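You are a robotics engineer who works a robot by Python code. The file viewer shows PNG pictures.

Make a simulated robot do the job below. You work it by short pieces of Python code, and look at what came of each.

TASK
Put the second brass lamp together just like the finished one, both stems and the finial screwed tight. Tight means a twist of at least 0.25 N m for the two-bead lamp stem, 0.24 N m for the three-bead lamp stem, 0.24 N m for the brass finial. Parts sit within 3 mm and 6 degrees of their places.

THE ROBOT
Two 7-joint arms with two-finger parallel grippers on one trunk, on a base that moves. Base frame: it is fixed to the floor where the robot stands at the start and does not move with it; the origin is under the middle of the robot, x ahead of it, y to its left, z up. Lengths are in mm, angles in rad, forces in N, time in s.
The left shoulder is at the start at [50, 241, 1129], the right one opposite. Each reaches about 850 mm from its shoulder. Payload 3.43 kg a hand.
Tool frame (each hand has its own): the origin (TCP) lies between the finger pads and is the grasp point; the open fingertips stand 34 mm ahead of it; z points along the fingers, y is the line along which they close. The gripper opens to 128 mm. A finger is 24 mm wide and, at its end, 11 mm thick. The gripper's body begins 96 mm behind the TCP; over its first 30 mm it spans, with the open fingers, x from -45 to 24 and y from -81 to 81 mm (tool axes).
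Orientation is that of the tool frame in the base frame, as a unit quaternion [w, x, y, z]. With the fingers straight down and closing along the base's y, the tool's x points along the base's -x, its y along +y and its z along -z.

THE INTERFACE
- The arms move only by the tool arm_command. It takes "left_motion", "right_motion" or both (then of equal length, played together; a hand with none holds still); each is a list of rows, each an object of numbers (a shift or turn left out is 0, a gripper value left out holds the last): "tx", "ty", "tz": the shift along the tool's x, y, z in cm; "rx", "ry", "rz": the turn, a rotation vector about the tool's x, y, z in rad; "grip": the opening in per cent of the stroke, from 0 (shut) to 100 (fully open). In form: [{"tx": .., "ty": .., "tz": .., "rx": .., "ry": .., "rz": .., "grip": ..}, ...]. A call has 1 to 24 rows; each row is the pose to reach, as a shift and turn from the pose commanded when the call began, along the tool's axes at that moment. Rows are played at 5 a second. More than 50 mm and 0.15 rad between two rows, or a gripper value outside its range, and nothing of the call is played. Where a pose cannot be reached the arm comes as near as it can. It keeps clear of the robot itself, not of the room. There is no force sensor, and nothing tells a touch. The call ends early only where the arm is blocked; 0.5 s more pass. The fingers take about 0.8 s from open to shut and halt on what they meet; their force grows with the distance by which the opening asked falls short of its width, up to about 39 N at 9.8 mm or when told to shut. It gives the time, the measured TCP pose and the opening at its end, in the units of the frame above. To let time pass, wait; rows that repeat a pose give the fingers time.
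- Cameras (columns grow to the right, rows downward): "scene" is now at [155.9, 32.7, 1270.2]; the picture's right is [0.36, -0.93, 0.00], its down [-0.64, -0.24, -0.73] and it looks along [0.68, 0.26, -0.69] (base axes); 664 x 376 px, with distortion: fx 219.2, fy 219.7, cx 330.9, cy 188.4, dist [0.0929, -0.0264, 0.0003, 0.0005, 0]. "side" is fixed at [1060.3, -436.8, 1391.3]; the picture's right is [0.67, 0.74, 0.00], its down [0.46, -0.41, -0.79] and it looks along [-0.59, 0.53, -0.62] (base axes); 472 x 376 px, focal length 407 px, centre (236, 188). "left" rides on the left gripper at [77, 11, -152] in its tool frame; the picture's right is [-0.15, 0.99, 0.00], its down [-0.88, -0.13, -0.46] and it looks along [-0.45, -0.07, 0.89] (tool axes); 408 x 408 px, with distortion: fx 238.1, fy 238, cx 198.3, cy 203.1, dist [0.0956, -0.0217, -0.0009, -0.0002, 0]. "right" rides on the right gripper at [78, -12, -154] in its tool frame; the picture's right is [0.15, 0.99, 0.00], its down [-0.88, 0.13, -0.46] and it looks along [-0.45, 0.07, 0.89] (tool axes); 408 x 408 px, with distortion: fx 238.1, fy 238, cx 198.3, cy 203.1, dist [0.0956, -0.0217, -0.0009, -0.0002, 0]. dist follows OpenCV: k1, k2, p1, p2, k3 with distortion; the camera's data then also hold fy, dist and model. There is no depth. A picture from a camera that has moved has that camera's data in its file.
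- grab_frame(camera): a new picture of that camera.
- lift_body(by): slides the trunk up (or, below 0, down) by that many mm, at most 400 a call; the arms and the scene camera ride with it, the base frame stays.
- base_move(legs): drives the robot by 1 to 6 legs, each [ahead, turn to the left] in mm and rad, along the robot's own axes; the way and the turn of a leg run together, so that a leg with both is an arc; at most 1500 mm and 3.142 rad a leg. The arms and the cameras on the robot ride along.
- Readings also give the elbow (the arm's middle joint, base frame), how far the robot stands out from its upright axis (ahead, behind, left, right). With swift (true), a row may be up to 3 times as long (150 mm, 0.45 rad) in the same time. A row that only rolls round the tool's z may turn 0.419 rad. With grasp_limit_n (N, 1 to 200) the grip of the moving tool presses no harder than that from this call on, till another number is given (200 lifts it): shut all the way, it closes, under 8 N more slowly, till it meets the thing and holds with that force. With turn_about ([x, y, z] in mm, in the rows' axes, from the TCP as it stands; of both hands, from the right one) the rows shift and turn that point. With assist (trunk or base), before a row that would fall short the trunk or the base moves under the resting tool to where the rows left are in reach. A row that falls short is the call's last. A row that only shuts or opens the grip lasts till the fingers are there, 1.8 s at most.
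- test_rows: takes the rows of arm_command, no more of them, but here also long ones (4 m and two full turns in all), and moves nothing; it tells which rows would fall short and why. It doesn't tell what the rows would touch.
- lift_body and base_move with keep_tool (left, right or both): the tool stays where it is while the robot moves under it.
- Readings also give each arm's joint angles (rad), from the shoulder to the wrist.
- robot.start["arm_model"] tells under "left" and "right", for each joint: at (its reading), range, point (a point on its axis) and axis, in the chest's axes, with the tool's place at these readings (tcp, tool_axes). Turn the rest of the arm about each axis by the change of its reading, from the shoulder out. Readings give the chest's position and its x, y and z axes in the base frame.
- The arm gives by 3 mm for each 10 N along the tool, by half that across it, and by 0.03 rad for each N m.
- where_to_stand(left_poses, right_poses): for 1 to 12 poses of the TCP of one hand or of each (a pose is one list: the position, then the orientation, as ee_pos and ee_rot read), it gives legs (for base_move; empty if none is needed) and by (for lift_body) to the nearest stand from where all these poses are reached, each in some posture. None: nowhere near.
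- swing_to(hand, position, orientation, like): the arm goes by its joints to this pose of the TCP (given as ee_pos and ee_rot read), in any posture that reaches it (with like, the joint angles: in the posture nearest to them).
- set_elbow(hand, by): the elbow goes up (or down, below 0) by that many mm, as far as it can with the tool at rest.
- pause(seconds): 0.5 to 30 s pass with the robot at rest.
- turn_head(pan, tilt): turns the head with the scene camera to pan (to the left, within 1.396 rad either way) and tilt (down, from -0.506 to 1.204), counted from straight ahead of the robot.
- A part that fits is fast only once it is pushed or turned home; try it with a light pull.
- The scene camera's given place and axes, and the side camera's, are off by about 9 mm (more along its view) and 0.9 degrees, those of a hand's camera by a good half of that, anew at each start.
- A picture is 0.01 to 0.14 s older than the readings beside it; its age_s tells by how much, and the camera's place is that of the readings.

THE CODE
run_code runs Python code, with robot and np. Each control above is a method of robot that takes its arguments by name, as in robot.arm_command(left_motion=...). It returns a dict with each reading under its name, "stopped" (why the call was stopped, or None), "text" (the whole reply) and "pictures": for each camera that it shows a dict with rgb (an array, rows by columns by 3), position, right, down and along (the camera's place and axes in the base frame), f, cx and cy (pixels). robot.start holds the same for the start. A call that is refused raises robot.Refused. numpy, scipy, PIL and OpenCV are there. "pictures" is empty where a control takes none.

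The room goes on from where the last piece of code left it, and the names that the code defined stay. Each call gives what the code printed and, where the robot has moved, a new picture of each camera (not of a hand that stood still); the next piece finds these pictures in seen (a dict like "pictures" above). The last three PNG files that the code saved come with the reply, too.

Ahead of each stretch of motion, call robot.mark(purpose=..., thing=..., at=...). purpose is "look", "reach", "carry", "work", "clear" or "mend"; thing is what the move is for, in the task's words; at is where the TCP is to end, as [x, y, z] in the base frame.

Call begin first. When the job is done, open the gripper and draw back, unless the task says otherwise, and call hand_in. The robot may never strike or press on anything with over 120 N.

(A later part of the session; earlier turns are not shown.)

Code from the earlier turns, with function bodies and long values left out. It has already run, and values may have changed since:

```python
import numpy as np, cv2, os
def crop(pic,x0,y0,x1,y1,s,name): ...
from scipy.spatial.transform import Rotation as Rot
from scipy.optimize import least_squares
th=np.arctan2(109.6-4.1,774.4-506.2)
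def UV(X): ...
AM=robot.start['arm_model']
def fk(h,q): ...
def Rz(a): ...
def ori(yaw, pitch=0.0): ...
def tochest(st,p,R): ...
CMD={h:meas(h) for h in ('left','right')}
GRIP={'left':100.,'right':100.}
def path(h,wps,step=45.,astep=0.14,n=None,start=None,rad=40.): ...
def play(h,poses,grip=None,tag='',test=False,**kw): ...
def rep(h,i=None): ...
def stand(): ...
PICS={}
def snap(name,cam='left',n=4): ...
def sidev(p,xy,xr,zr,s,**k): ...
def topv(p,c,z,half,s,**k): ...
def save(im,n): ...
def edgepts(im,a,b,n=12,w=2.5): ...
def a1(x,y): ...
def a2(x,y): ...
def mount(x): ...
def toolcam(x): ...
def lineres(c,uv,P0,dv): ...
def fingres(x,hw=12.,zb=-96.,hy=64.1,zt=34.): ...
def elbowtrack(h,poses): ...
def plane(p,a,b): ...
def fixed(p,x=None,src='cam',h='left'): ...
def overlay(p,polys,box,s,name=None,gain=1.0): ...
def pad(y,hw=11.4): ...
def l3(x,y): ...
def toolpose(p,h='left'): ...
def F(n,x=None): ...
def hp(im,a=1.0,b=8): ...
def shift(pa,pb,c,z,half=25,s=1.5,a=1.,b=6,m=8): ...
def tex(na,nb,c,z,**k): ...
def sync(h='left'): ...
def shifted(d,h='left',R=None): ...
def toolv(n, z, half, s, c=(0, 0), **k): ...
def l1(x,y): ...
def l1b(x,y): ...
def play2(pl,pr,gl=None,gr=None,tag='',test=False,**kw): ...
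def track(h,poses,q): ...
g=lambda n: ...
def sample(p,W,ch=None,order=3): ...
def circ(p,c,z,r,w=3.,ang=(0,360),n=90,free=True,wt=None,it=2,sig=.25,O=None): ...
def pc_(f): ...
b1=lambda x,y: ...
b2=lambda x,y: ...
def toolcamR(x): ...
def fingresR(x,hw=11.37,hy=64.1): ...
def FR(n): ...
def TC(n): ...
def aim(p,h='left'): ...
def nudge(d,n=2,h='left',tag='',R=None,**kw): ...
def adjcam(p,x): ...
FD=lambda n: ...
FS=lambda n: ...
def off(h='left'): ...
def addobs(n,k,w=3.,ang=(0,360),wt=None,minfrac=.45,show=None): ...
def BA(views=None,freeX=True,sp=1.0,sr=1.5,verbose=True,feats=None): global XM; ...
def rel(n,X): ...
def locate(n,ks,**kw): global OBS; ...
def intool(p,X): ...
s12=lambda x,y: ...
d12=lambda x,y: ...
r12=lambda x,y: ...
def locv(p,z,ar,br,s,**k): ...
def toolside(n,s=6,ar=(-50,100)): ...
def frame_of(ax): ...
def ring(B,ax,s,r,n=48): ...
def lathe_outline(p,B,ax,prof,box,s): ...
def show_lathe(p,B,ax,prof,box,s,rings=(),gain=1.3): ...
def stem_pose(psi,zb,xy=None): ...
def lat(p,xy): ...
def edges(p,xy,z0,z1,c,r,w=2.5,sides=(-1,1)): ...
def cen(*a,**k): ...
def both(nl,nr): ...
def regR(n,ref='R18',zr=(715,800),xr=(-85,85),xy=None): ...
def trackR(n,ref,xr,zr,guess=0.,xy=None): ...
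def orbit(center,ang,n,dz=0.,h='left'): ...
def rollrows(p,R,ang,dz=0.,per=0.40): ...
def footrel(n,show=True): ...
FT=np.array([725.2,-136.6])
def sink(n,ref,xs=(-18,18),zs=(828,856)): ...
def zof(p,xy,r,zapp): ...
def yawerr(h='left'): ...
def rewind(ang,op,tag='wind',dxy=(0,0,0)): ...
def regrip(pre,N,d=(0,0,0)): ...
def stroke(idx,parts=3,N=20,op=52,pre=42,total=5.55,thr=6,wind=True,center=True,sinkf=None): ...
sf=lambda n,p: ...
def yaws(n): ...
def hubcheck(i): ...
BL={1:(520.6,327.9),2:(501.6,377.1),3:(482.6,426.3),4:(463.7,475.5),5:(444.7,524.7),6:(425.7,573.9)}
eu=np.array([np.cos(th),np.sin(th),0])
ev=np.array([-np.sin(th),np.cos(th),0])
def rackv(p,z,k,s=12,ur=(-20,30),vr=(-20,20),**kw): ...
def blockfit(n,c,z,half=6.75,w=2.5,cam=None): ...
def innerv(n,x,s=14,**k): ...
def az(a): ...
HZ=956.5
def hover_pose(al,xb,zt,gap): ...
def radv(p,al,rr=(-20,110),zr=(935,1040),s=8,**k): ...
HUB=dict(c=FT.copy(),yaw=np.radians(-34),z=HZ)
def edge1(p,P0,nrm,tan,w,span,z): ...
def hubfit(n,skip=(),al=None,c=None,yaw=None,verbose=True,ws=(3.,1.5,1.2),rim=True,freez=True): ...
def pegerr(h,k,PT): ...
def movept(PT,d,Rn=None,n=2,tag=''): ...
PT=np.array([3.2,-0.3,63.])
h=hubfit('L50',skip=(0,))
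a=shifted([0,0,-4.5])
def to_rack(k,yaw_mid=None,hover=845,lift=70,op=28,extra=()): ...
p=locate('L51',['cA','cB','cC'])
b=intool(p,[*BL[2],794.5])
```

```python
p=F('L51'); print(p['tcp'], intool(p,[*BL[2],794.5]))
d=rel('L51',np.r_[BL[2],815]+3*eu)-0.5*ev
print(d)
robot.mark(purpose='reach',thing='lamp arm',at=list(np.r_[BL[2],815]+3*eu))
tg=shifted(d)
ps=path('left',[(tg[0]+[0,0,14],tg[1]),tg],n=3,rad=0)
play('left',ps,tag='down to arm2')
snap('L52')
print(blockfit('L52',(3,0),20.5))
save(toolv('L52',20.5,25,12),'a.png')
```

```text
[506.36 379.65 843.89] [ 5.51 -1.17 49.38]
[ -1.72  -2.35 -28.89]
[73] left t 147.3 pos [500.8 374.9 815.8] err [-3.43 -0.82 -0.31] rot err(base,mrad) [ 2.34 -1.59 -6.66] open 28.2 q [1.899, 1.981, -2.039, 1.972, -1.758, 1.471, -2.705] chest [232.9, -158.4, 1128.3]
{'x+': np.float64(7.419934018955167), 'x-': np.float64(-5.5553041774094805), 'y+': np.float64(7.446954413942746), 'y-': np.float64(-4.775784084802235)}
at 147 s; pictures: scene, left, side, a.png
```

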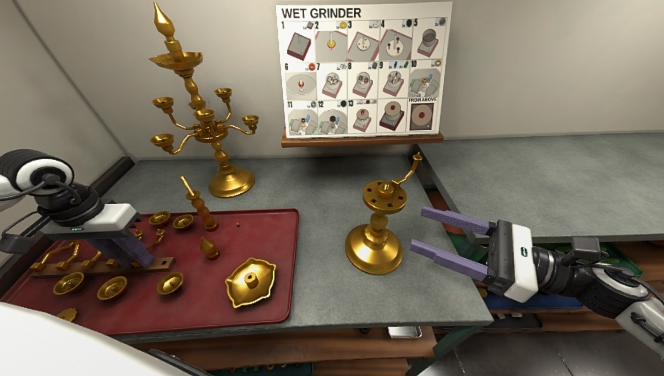

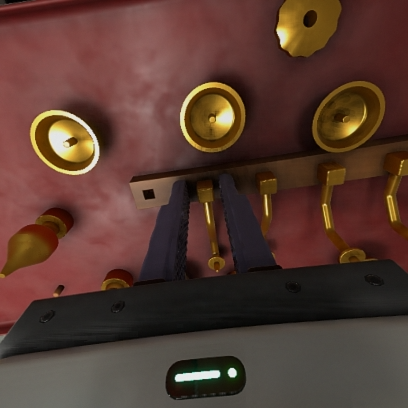

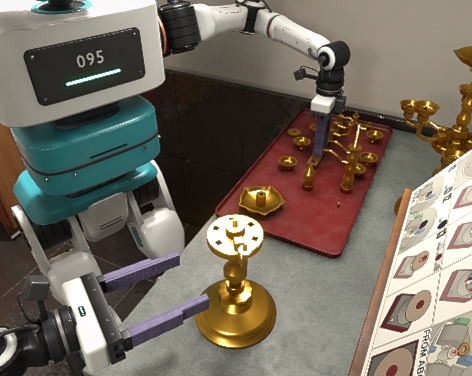

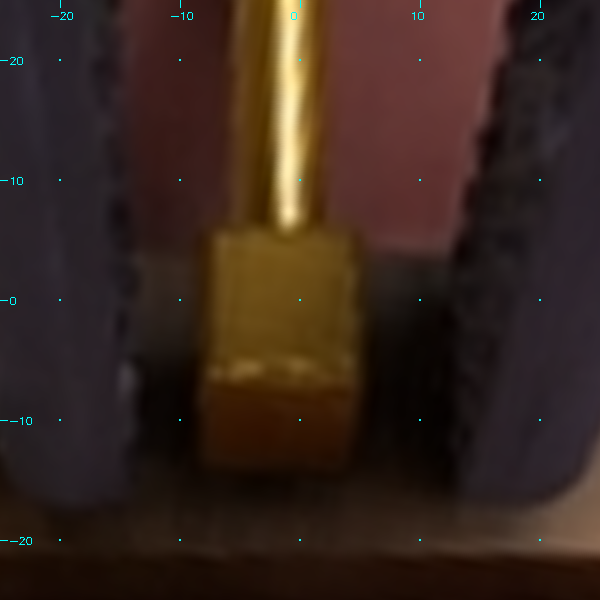

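```python
tg=shifted(0.7*ev+1.0*eu)
play('left',[tg,tg,tg],grip=[20,0,0],tag='grip arm2')
snap('L53'); print(blockfit('L53',(1.5,0.5),20.5))
robot.mark(purpose='carry',thing='lamp arm',at=list(np.r_[FT,980]+34*az(HUB['yaw']+np.pi)))
c0,Rc=CMD['left']
play('left',[(c0+[0,0,z],Rc) for z in (2,6,11,17,24,32)],tag='lift arm2')
snap('L54'); print(blockfit('L54',(1.5,0.5),20.5))
save([toolv('L53',20.5,25,10),toolv('L54',20.5,25,10)],'a.png')
crop(PICS['L53'],150,150,270,300,5,'b.png');crop(PICS['L54'],150,150,270,300,5,'c.png')
```

```text
[74] left t 148.2 pos [504.  377.6 818.1] err [-0.9   0.86  1.99] rot err(base,mrad) [ 3.93  0.75 -6.66] open 13.2 q [1.899, 1.974, -2.039, 1.963, -1.756, 1.471, -2.709] chest [232.9, -158.3, 1128.3]
{'x+': np.float64(9.103793229316917), 'x-': np.float64(-4.098627201343119), 'y+': np.float64(6.487657213925311), 'y-': np.float64(-7.406453486042655)}
[75] left t 149.8 pos [504.1 375.9 849.4] err [-0.8  -0.84  1.29] rot err(base,mrad) [ 2.34 -1.59 -6.66] open 13.2 q [1.953, 1.99, -1.976, 1.983, -1.733, 1.585, -2.714] chest [232.4, -158.9, 1132.2]
{'x+': np.float64(8.304847425297298), 'x-': np.float64(-4.197482114182336), 'y+': np.float64(6.199300344856476), 'y-': np.float64(-8.364657525283723)}
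at 150 s; pictures: scene, left, side, a.png, b.png, c.png
```

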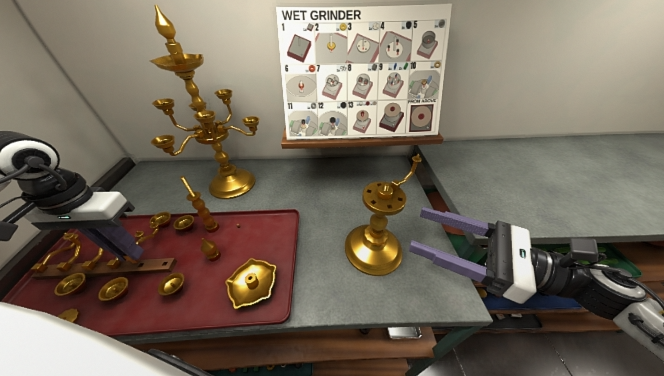

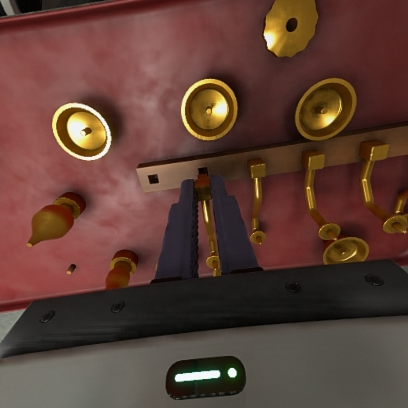

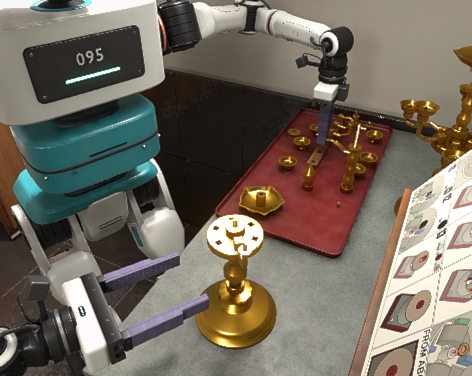

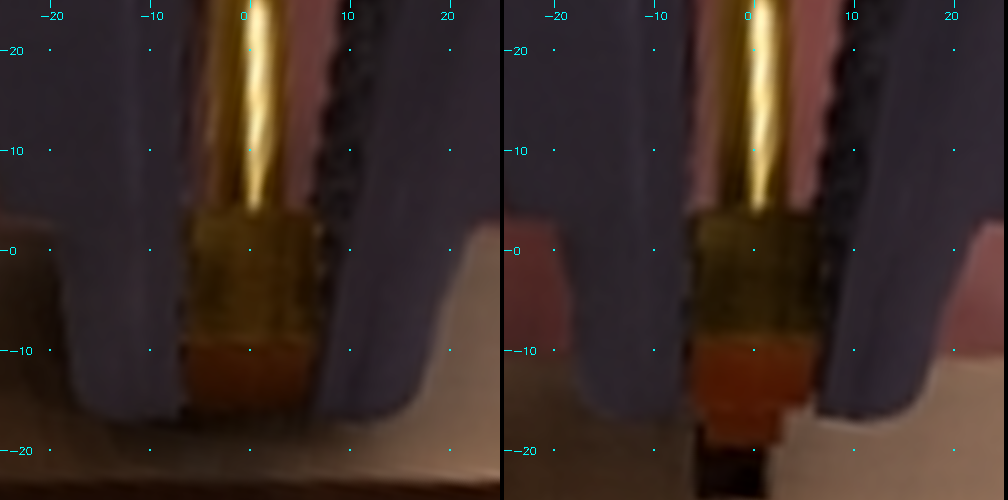

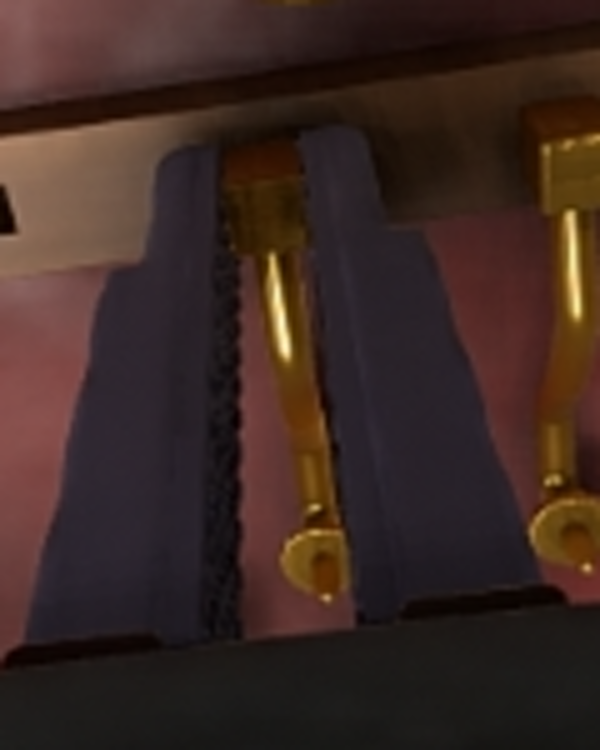

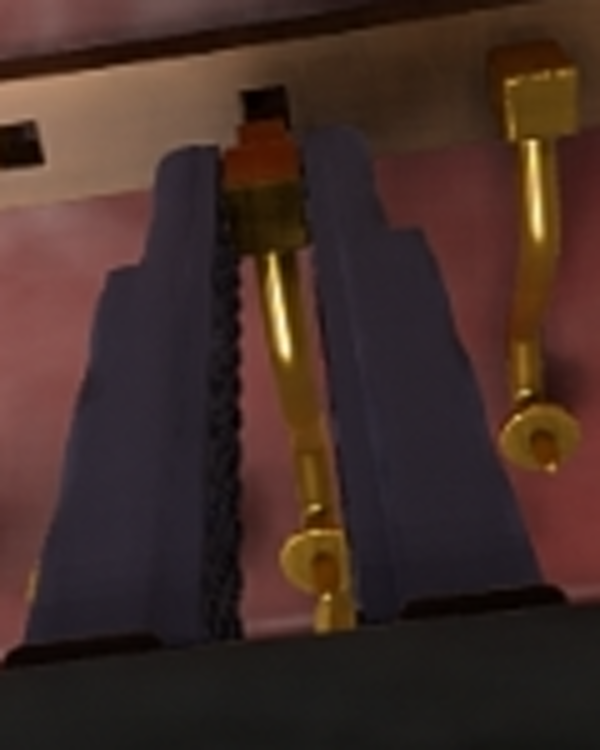

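```python
PT=np.array([1.8,-0.3,56.])
def to_lamp(k,PT,gap=7,yaw=None,via=None,off=(2.2,1.2,-1.0),test_only=False):
    al=HUB['yaw']+k*np.pi/3 if yaw is None else yaw
    c0,Rc=CMD['left']; y0=np.arctan2(-Rc[1,0],-Rc[0,0]); R=ori(al)
    tgt=np.r_[HUB['c'],HZ+gap]+32*az(al)-R@PT+np.array(off)
    f=lambda s: ori(y0+(al-y0)*s)
    wp=via(f,tgt) if via else [(c0+[0,-5,70],f(0.03)),([535,240,1020],f(0.25)),([640,40,1085],f(0.68)),(tgt+[-4,8,55],f(0.98)),(tgt,R)]
    ps=path('left',wp,rad=30,astep=0.148)
    r=play('left',ps,test=True); assert 'every row' in r['text']
    if test_only: return ps
    robot.mark(purpose='carry',thing='lamp arm',at=list(tgt-[0,0,gap+17]))
    play('left',ps,tag='arm over hole %d'%k)
to_lamp(3,PT)
snap('L55'); h=hubfit('L55',skip=(3,0)); e,dy=pegerr(h,3,PT)
save([toolv('L55',56+e[2],30,10),toolv('L55',20.5,30,10)],'a.png')
```

```text
19 every row is in reach
[76] left t 154.1 pos [ 695.6 -118.4 1017.9] err [-3.96 -1.24 -0.6 ] rot err(base,mrad) [0.58 1.91 2.16] open 13.2 q [2.011, 0.332, -1.77, 1.534, -1.154, 1.541, 0.604] chest [233.5, -160.2, 1131.9]
L55 hub [ 724.44 -134.4 ] yaw -32.76 z 955.5 half 4.58 R 42.98 n 68/69 rms 0.18
peg - hole: radial -0.87 tang 1.92 gap 6.44  yaw -0.79 deg
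at 154 s; pictures: scene, left, side, a.png
```

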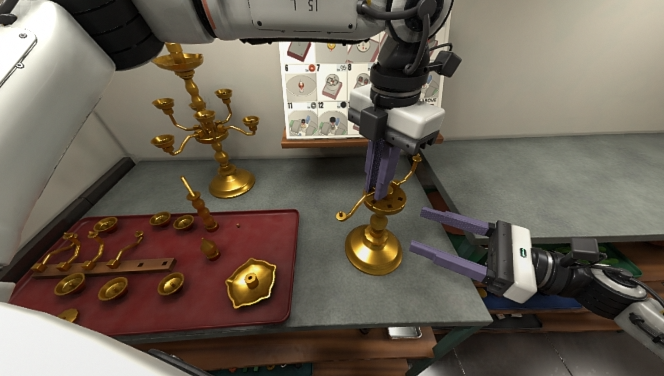

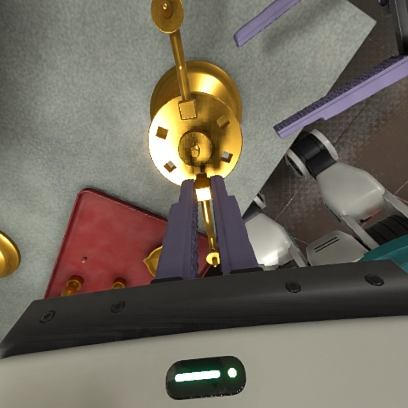

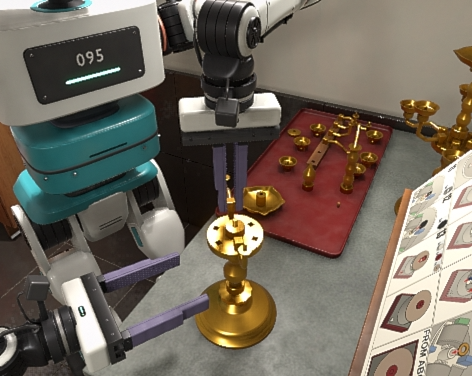

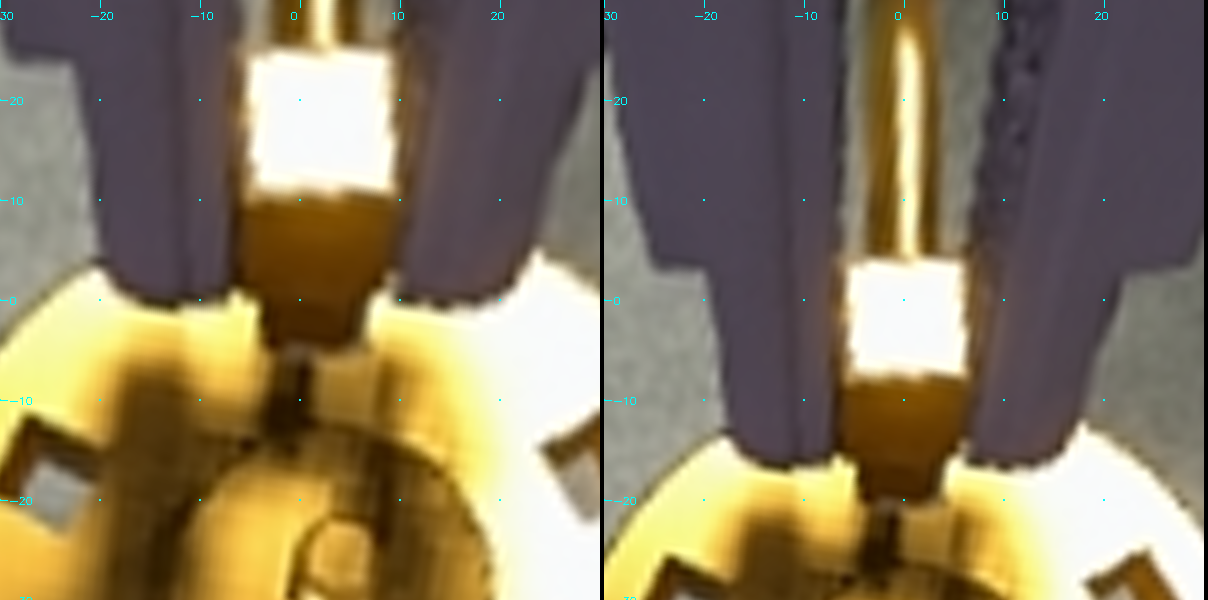

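```python
snap('R55','right'); 
al=HUB['yaw']+np.pi
save(radv(FR('R55'),al,rr=(-60,135),zr=(935,1030),s=6),'a.png')
```

```text
at 154 s; pictures: a.png
```

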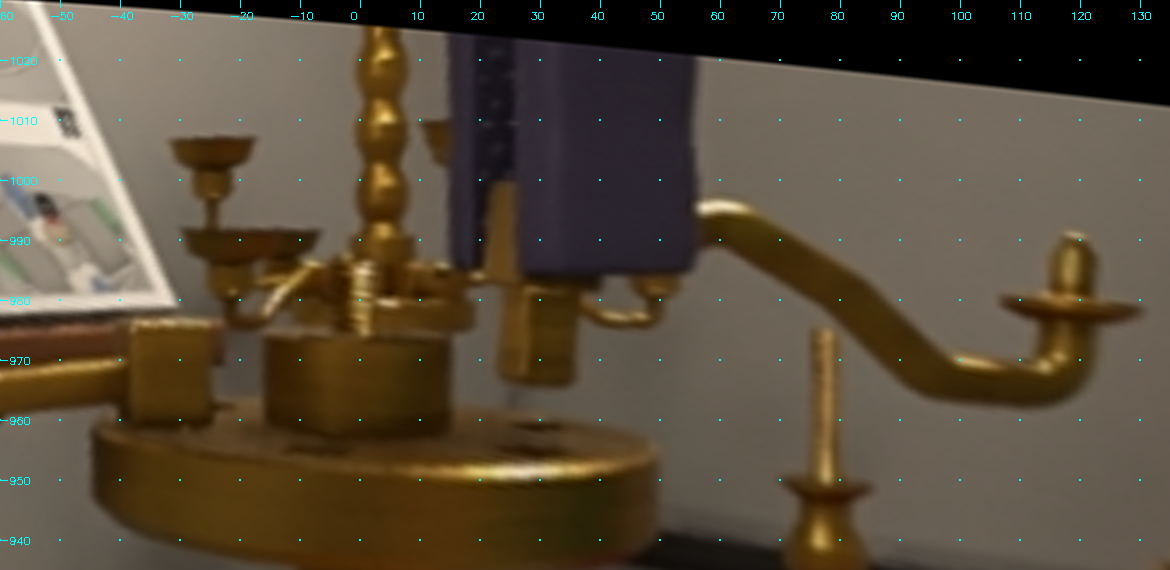

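```python
PT=np.array([3.1,-1.0,54.7]); e,dy=pegerr(h,3,PT)
movept(PT,[-e[0],-e[1],-5.0],Rn=Rz(-dy*0.8)@CMD['left'][1],n=2,tag='align')
snap('L56'); h=hubfit('L56',skip=(3,0)); e,dy=pegerr(h,3,PT)
snap('R56','right')
save([toolv('L56',54.7+e[2],20,14)],'b.png')
save(radv(FR('R56'),al,rr=(-50,60),zr=(935,1000),s=10),'a.png')
```

```text
peg - hole: radial -2.18 tang 1.24 gap 7.74  yaw -0.79 deg
[77] left t 154.8 pos [ 695.7 -115.8 1015. ] err [-2.68 -0.83  1.5 ] rot err(base,mrad) [-0.57 -1.92 -0.07] open 13.2 q [2.007, 0.344, -1.775, 1.553, -1.161, 1.531, 0.614] chest [233.5, -160.2, 1131.9]
L56 hub [ 725.43 -135.31] yaw -32.86 z 956.5 half 4.57 R 42.94 n 71/72 rms 0.18
peg - hole: radial 0.30 tang -1.20 gap 3.77  yaw -0.30 deg
at 155 s; pictures: scene, left, side, b.png, a.png
```

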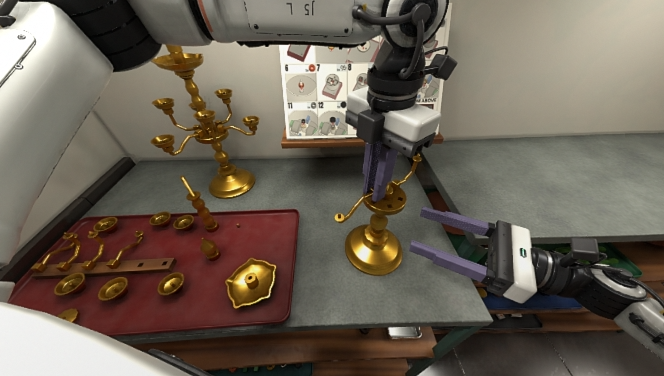

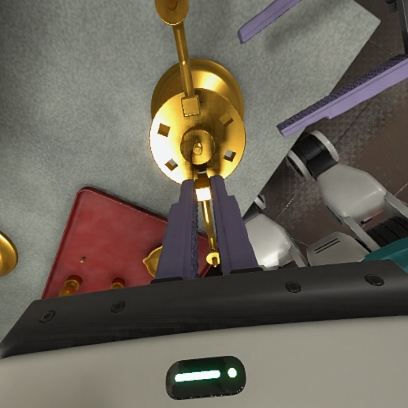

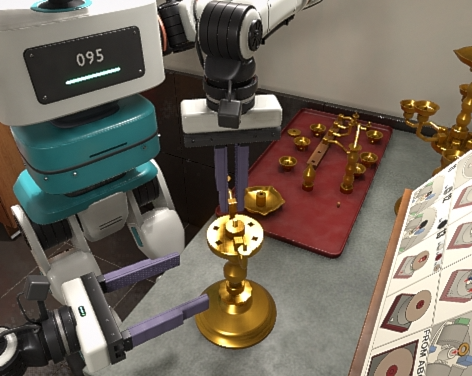

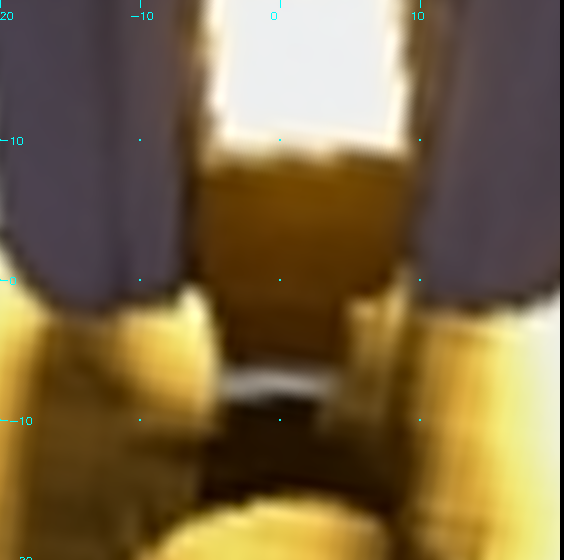

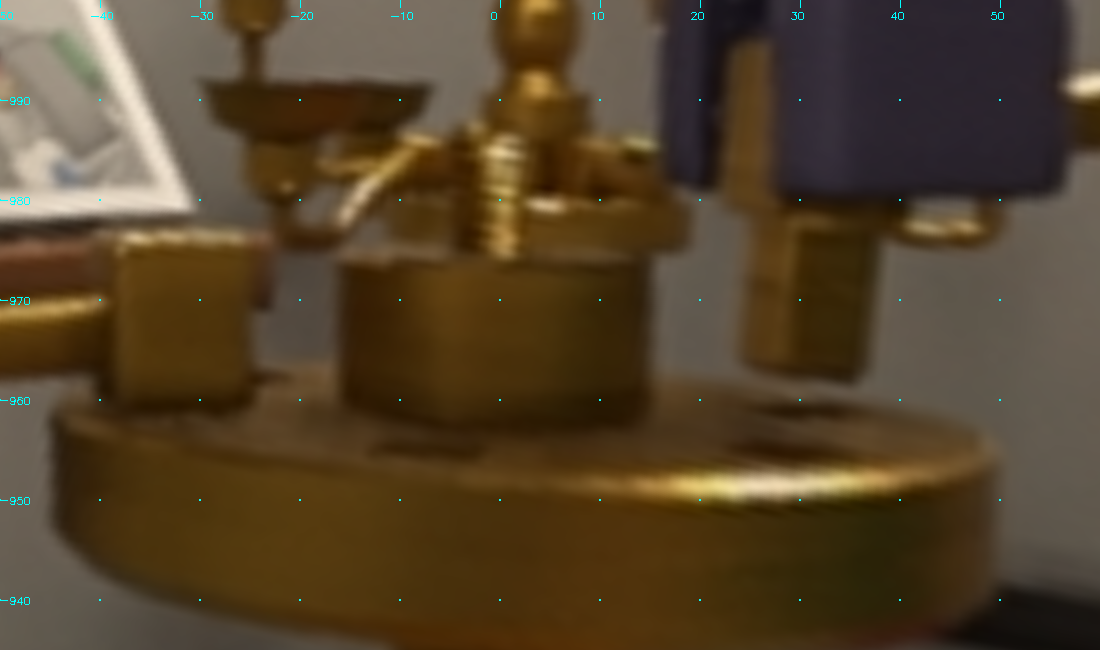

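```python
a3=HUB['yaw']+np.pi
movept(PT,0.8*az(a3+np.pi/2)+[0,0,-2.7],n=1,tag='align')
snap('L57'); h=hubfit('L57',skip=(3,0)); e,dy=pegerr(h,3,PT)
snap('R57','right')
save([toolv('L57',54.7+e[2],20,14)],'b.png')
save(radv(FR('R57'),al,rr=(-50,60),zr=(935,1000),s=10),'a.png')
```

```text
[78] left t 155.4 pos [ 695.4 -116.4 1010.8] err [-2.54 -0.77  0.  ] rot err(base,mrad) [-0.57 -1.92 -0.07] open 13.2 q [2.002, 0.344, -1.778, 1.555, -1.166, 1.527, 0.614] chest [233.5, -160.2, 1131.9]
L57 hub [ 725.18 -135.77] yaw -32.84 z 955.3 half 4.59 R 43.00 n 69/72 rms 0.16
peg - hole: radial 0.32 tang -1.09 gap 0.85  yaw -0.34 deg
at 155 s; pictures: scene, left, side, b.png, a.png
```

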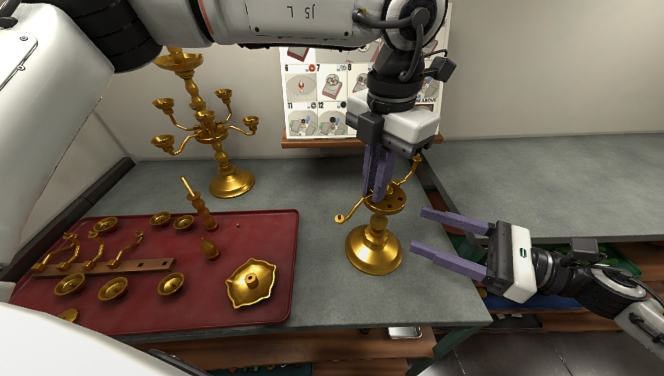

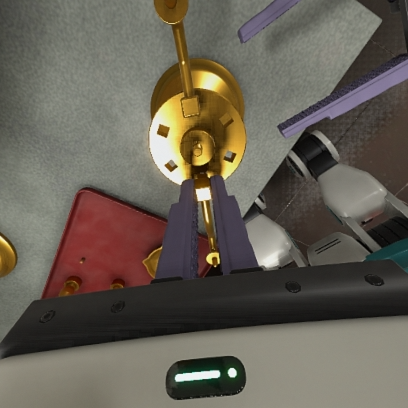

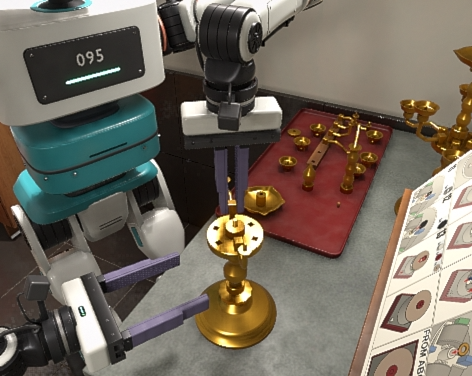

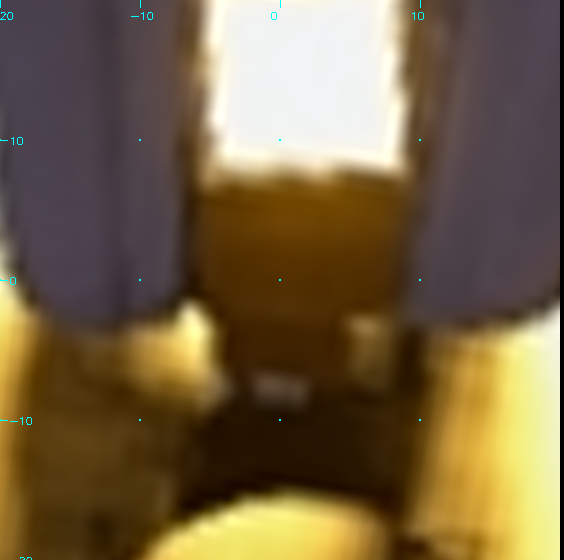

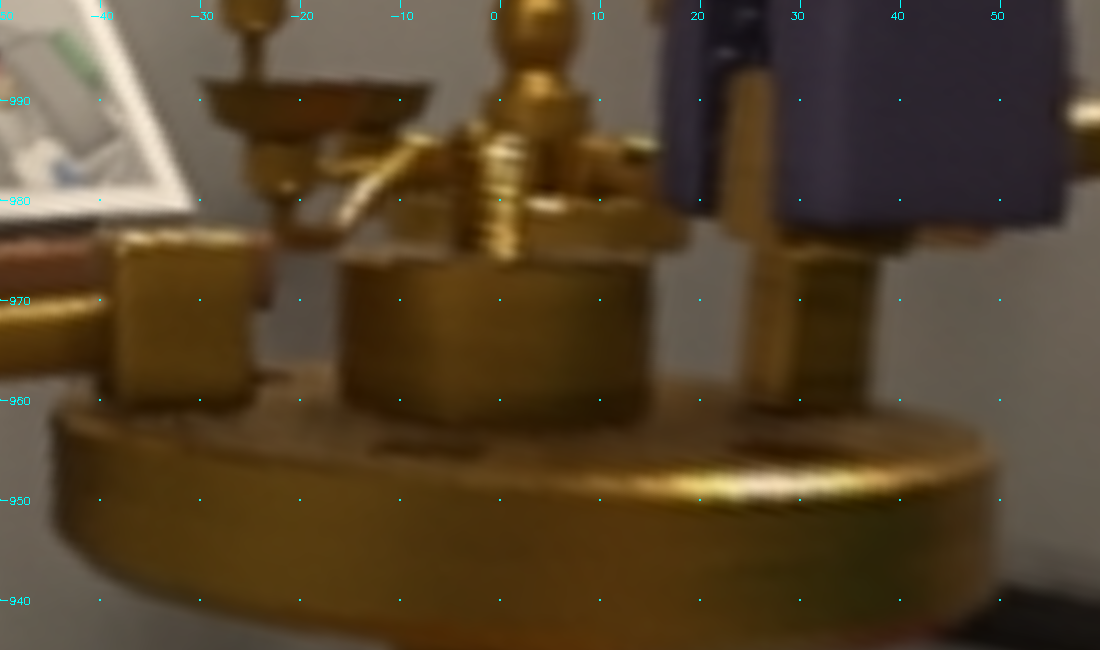

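```python
c0,Rc=CMD['left']; t_=az(a3+np.pi/2)
play('left',[(c0+0.9*t_+[0,0,-0.3],Rc),(c0+1.0*t_+[0,0,-2.5],Rc),(c0+1.0*t_+[0,0,-6],Rc)],tag='enter')
snap('L58'); h=hubfit('L58',skip=(3,0)); e,dy=pegerr(h,3,PT)
snap('R58','right')
save([toolv('L58',20.5,25,12)],'b.png')
save(radv(FR('R58'),al,rr=(-50,135),zr=(935,1000),s=7),'a.png')
```

```text
[79] left t 156.2 pos [ 693.9 -116.  1004.6] err [-3.48  0.46 -0.2 ] rot err(base,mrad) [ 3.06  3.27 -2.55] open 13.2 q [1.993, 0.342, -1.784, 1.559, -1.171, 1.52, 0.618] chest [233.4, -160.1, 1131.9]
L58 hub [ 723.99 -135.27] yaw -32.84 z 955.3 half 4.57 R 42.96 n 71/72 rms 0.16
peg - hole: radial 0.81 tang -0.87 gap -5.38  yaw -0.39 deg
at 156 s; pictures: scene, left, side, b.png, a.png
```

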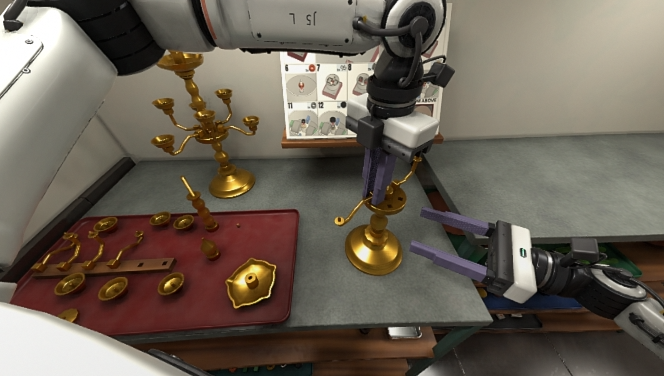

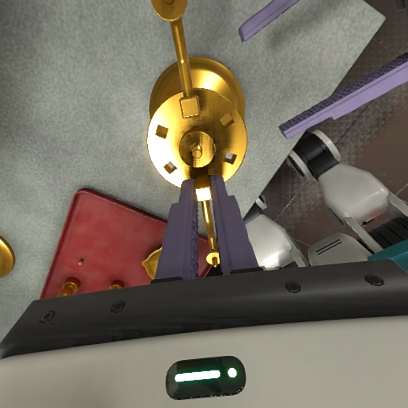

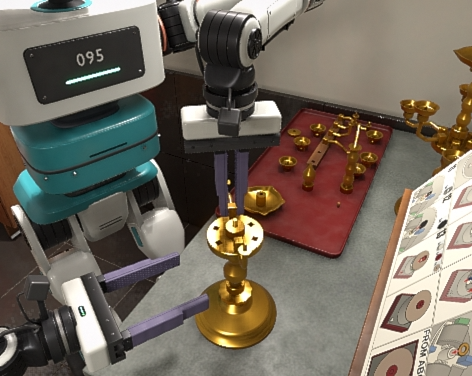

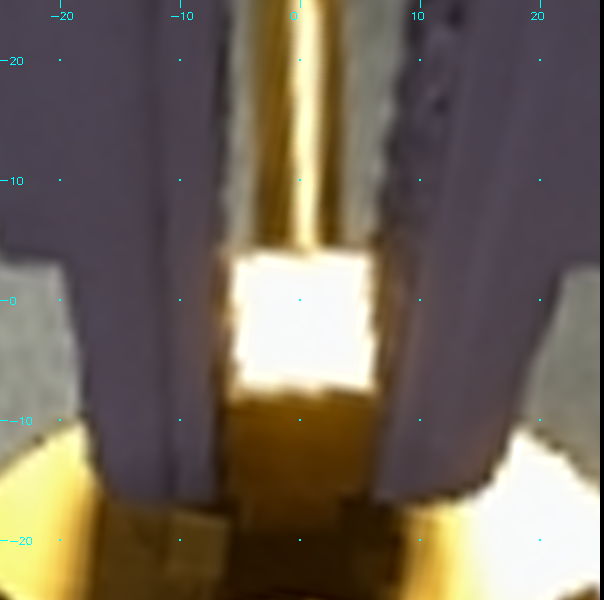

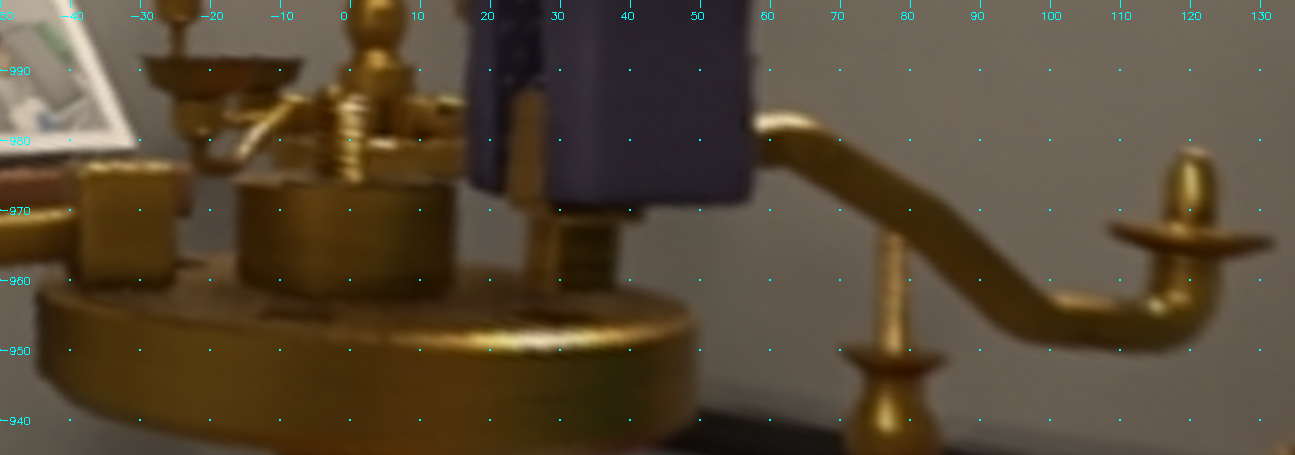

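```python
c0,Rc=CMD['left']; d=-0.5*az(a3)+0.3*t_
play('left',[(c0+d*0.6+[0,0,-4],Rc),(c0+d+[0,0,-8.5],Rc),(c0+d+[0,0,-11.2],Rc)],tag='seat')
snap('L59'); h=hubfit('L59',skip=(3,0)); e,dy=pegerr(h,3,PT)
snap('R59','right')
save(radv(FR('R59'),al,rr=(-50,135),zr=(930,1000),s=7),'a.png')
```

```text
[80] left t 157.2 pos [ 695.5 -116.8  996.3] err [-2.13  0.19  2.7 ] rot err(base,mrad) [ 2.49  1.35 -0.07] open 13.2 q [1.981, 0.34, -1.791, 1.564, -1.185, 1.506, 0.623] chest [232.3, -159.0, 1132.4]
L59 hub [ 725.59 -135.79] yaw -32.97 z 954.6 half 4.53 R 42.93 n 69/72 rms 0.16
peg - hole: radial 0.53 tang -0.68 gap -12.99  yaw -0.17 deg
at 157 s; pictures: scene, left, side, a.png
```

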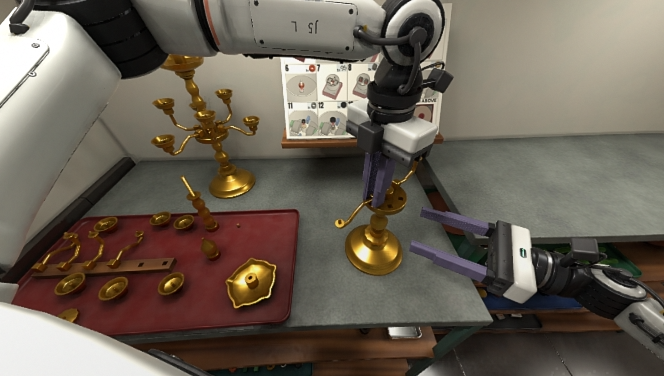

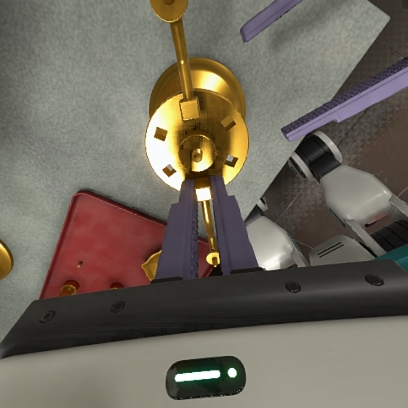

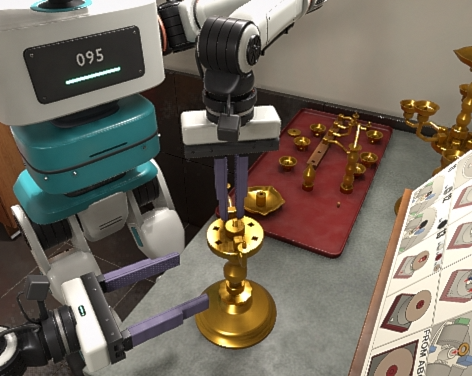

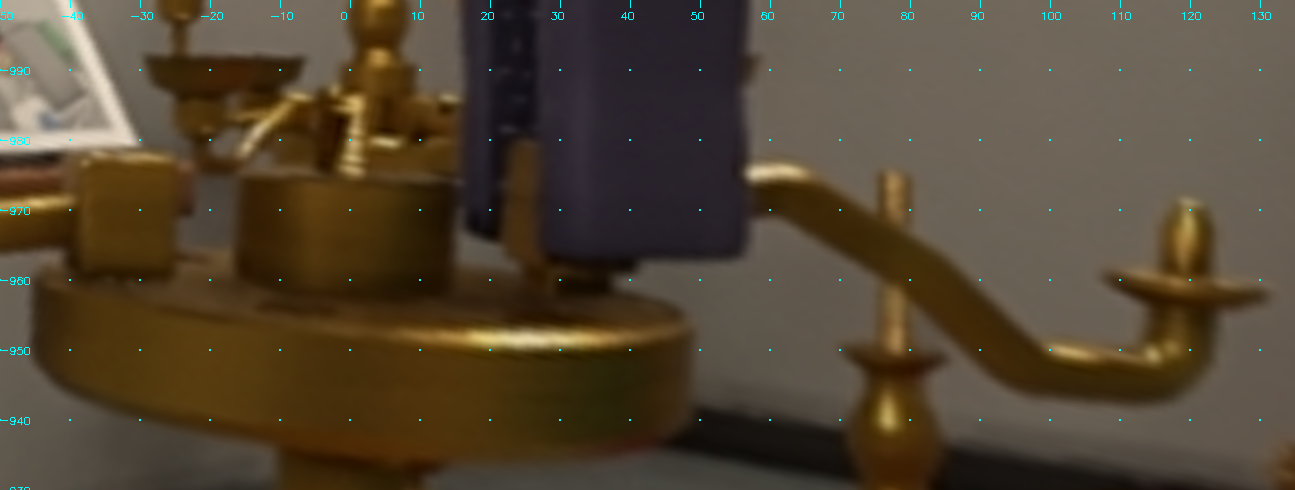

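```python
c0,Rc=CMD['left']; d=-0.4*az(a3)+0.4*t_
play('left',[(c0+d+[0,0,-1.5],Rc),(c0+d+[0,0,-3.5],Rc)],tag='seat')
snap('L60'); h=hubfit('L60',skip=(3,0)); e,dy=pegerr(h,3,PT)
snap('R60','right')
save(radv(FR('R60'),al,rr=(-50,135),zr=(930,1000),s=7),'a.png')
```

```text
[81] left t 157.7 pos [ 695.7 -117.8  995.3] err [-2.04 -0.25  5.2 ] rot err(base,mrad) [ 4.4   0.78 -0.07] open 13.2 q [1.974, 0.335, -1.792, 1.56, -1.189, 1.504, 0.625] chest [232.2, -158.9, 1132.4]
L60 hub [ 725.53 -136.42] yaw -32.73 z 956.4 half 4.53 R 43.08 n 69/71 rms 0.21
peg - hole: radial 0.21 tang -0.72 gap -15.84  yaw -0.38 deg
at 158 s; pictures: scene, left, side, a.png
```

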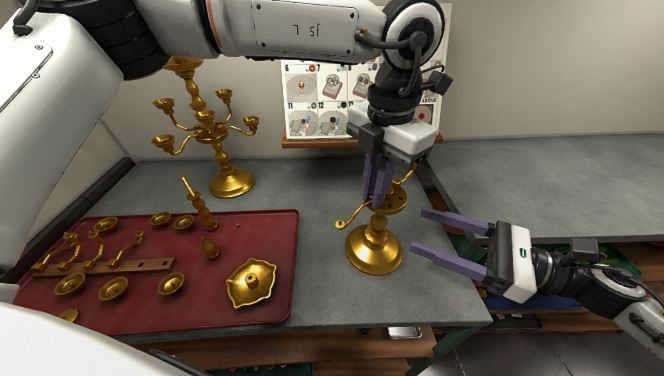

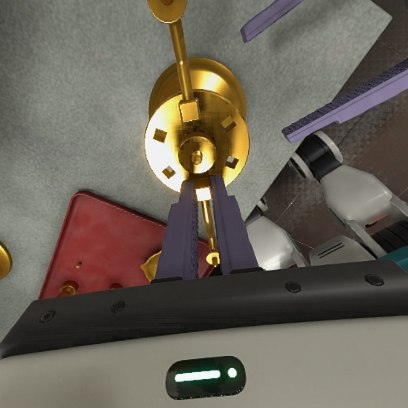

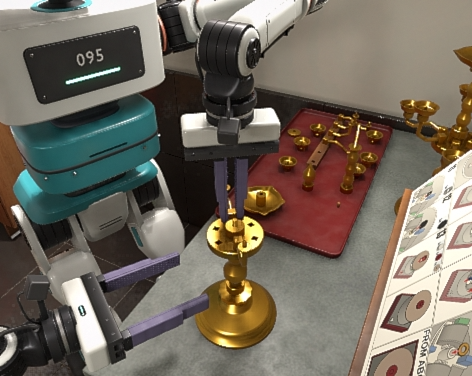

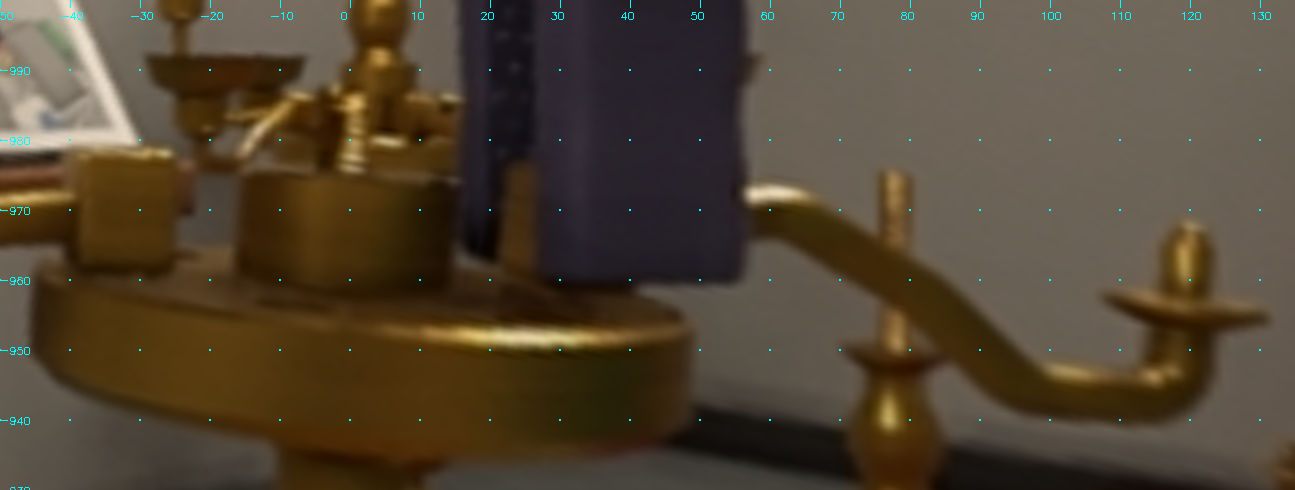

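```python
robot.mark(purpose='clear',thing='lamp arm',at=list(CMD['left'][0]+[0,0,70]))
c0,Rc=CMD['left']
play('left',[(c0+[0,0,1.5],Rc),(c0+[0,0,3],Rc)],grip=[22,22],tag='release arm2')
snap('R61','right')
save(radv(FR('R61'),al,rr=(-50,135),zr=(930,1000),s=7),'b.png')
to_rack(4,lift=75)
snap('L62'); snap('R62','right')
save(radv(FR('R62'),al,rr=(-100,135),zr=(930,1030),s=6),'a.png')
```

```text
[82] left t 158.7 pos [ 695.5 -118.5  995.3] err [-2.24 -0.95  2.2 ] rot err(base,mrad) [-3.06 -3.26 -0.07] open 22.1 q [1.974, 0.34, -1.791, 1.566, -1.19, 1.496, 0.627] chest [232.5, -158.9, 1131.6]
22 left hand would fall short: row 21, 22 (row 21: joint 7 at its end (1 is at the shoulder); short by 7.0 mm and 0.0 rad; another posture of the arm reaches the last pose; with assist the robot looks for a place from which the rows are in reach)
Traceback (most recent call last):
  File "code95", line 6, in <module>
    to_rack(4,lift=75)
    ~~~~~~~^^^^^^^^^^^
  File "code83", line 10, in to_rack
    r=play('left',ps,test=True); assert 'every row' in r['text']
                                        ^^^^^^^^^^^^^^^^^^^^^^^^
AssertionError
at 159 s; pictures: scene, left, side, b.png
```

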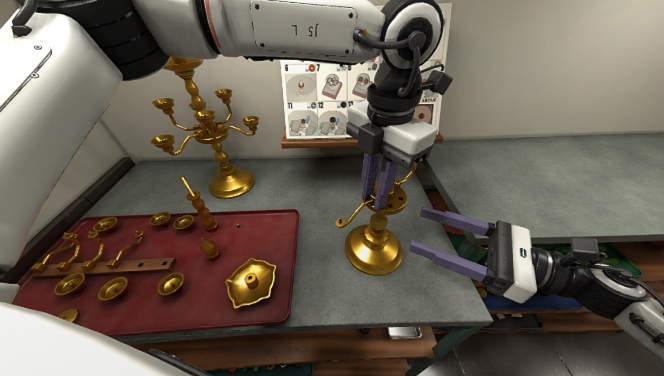

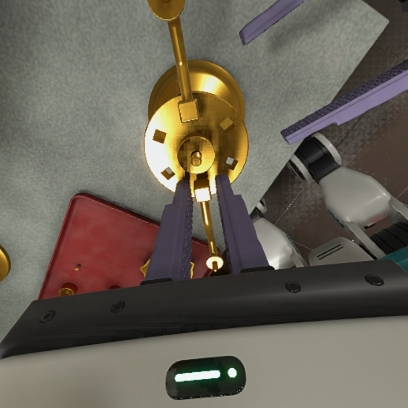

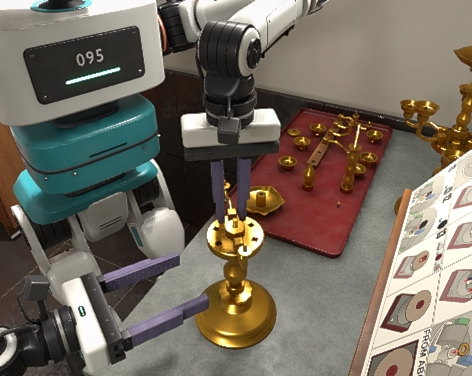

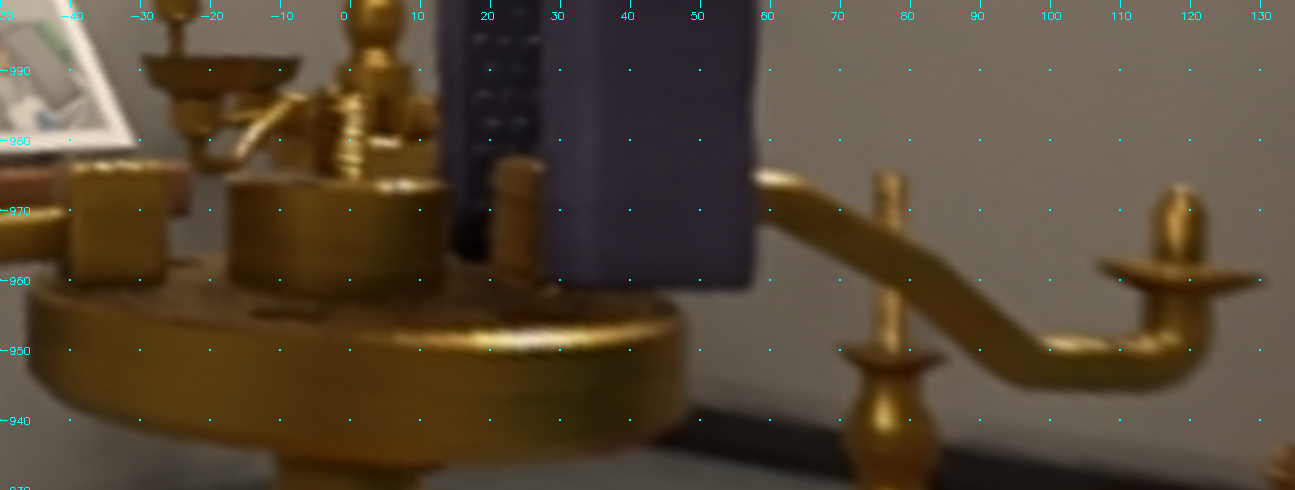

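```python
st=stand(); print(st)
q_r=np.array([1.899, 1.974, -2.039, 1.963, -1.756, 1.471, -2.709])
def swivel_scan(p,R,q0,st=st,js=(2,),vals=np.arange(-2.5,-0.5,0.25)):
    h='left'; rg=np.array(AM[h]['range']); pc,Rc=tochest(st,p,R)
    for v in vals:
        def f(q):
            pp,RR,_=fk(h,q); return np.r_[pp-pc,200*Rot.from_matrix(RR@Rc.T).as_rotvec(),100*(q[2]-v)]
        s=least_squares(f,q0); q=s.x; pts=fk(h,q)[2]; el=Rz(st[2])@pts[3]+[st[0],st[1],st[3]]
        print(np.round(q,2),'err %.1f'%np.linalg.norm(s.fun),'elbow',np.round(el),'uv',np.round(UV(el)),'marg %.2f'%np.min(np.minimum(q-rg[:,0],rg[:,1]-q)))
for k in (3,4,6):
    print('arm',k); swivel_scan(np.r_[BL[k],816]+3*eu,ori(th),q_r)
```

```text
(232.5, -158.9, np.float64(-0.034606950274236915), 1131.6)
arm 3
[ 2.75  2.3  -2.32  1.8  -2.22  1.99 -3.08] err 21.2 elbow [237. 324. 947.] uv [339. 215. 947.] marg -0.07
[ 2.62  2.27 -2.25  1.82 -2.12  1.91 -3.05] err 0.0 elbow [216. 330. 962.] uv [321. 228. 962.] marg -0.05
[ 1.88  2.01 -2.    1.82 -1.74  1.46 -2.88] err 0.0 elbow [ 192.  372. 1088.] uv [ 315.  276. 1088.] marg 0.12
[ 1.45  1.96 -1.75  1.82 -1.6   1.27 -2.87] err 0.0 elbow [ 203.  378. 1140.] uv [ 327.  278. 1140.] marg 0.14
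[ 1.05  1.95 -1.5   1.82 -1.48  1.12 -2.87] err 0.0 elbow [ 218.  378. 1181.] uv [ 342.  272. 1181.] marg 0.13
[ 0.64  1.98 -1.25  1.82 -1.35  0.96 -2.9 ] err 0.0 elbow [ 243.  374. 1221.] uv [ 363.  259. 1221.] marg 0.10
[ 0.14  2.09 -1.    1.82 -1.07  0.72 -3.02] err 0.0 elbow [ 292.  358. 1272.] uv [ 403.  226. 1272.] marg -0.02
[-0.4   2.31 -0.85  1.81 -0.38  0.48 -3.49] err 11.8 elbow [ 389.  315. 1310.] uv [ 477.  151. 1310.] marg -0.49
arm 4
[ 2.71  2.24 -2.26  1.62 -2.21  1.94 -3.22] err 28.5 elbow [236. 335. 963.] uv [343. 225. 963.] marg -0.22
[ 2.69  2.28 -2.19  1.66 -2.22  1.94 -3.25] err 6.9 elbow [228. 328. 956.] uv [332. 222. 956.] marg -0.25
[ 1.94  2.04 -2.    1.67 -1.75  1.49 -3.06] err 0.0 elbow [ 187.  368. 1078.] uv [ 309.  274. 1078.] marg -0.06
[ 1.44  1.97 -1.75  1.67 -1.55  1.26 -3.05] err 0.0 elbow [ 198.  377. 1142.] uv [ 322.  278. 1142.] marg -0.05
[ 0.99  1.96 -1.5   1.67 -1.38  1.09 -3.07] err 0.0 elbow [ 218.  377. 1188.] uv [ 341.  271. 1188.] marg -0.07
[ 0.52  2.   -1.25  1.67 -1.17  0.9  -3.13] err 0.0 elbow [ 250.  371. 1232.] uv [ 369.  254. 1232.] marg -0.13
[-0.16  2.17 -1.    1.67 -0.57  0.61 -3.49] err 0.0 elbow [ 336.  344. 1289.] uv [ 439.  197. 1289.] marg -0.49
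[-0.44  2.26 -0.92  1.64 -0.23  0.57 -3.71] err 19.2 elbow [ 388.  327. 1294.] uv [ 481.  162. 1294.] marg -0.71
arm 6
[ 2.62  1.99 -2.26  1.08 -2.06  1.74 -3.53] err 33.7 elbow [ 255.  371. 1027.] uv [ 373.  252. 1027.] marg -0.53
[ 2.59  2.09 -2.13  1.21 -2.13  1.77 -3.52] err 14.2 elbow [ 236.  360. 1008.] uv [ 352.  249. 1008.] marg -0.52
[ 2.02  1.99 -2.    1.26 -1.73  1.5  -3.42] err 0.0 elbow [ 205.  374. 1077.] uv [ 328.  273. 1077.] marg -0.42
[ 1.37  1.91 -1.75  1.26 -1.38  1.24 -3.43] err 0.0 elbow [ 217.  382. 1145.] uv [ 341.  276. 1145.] marg -0.42
[ 0.85  1.9  -1.5   1.26 -1.12  1.07 -3.49] err 0.0 elbow [ 240.  382. 1187.] uv [ 364.  267. 1187.] marg -0.49
[ 0.29  1.94 -1.25  1.26 -0.77  0.91 -3.63] err 0.0 elbow [ 280.  377. 1224.] uv [ 398.  248. 1224.] marg -0.62
[-0.57  2.11 -1.04  1.24  0.13  0.79 -4.13] err 5.2 elbow [ 387.  352. 1249.] uv [ 489.  185. 1249.] marg -1.13
[-0.54  2.05 -0.95  1.15 -0.1   0.87 -3.97] err 25.6 elbow [ 376.  361. 1235.] uv [ 482.  198. 1235.] marg -0.97
at 159 s; pictures: none, as the robot has not moved
```

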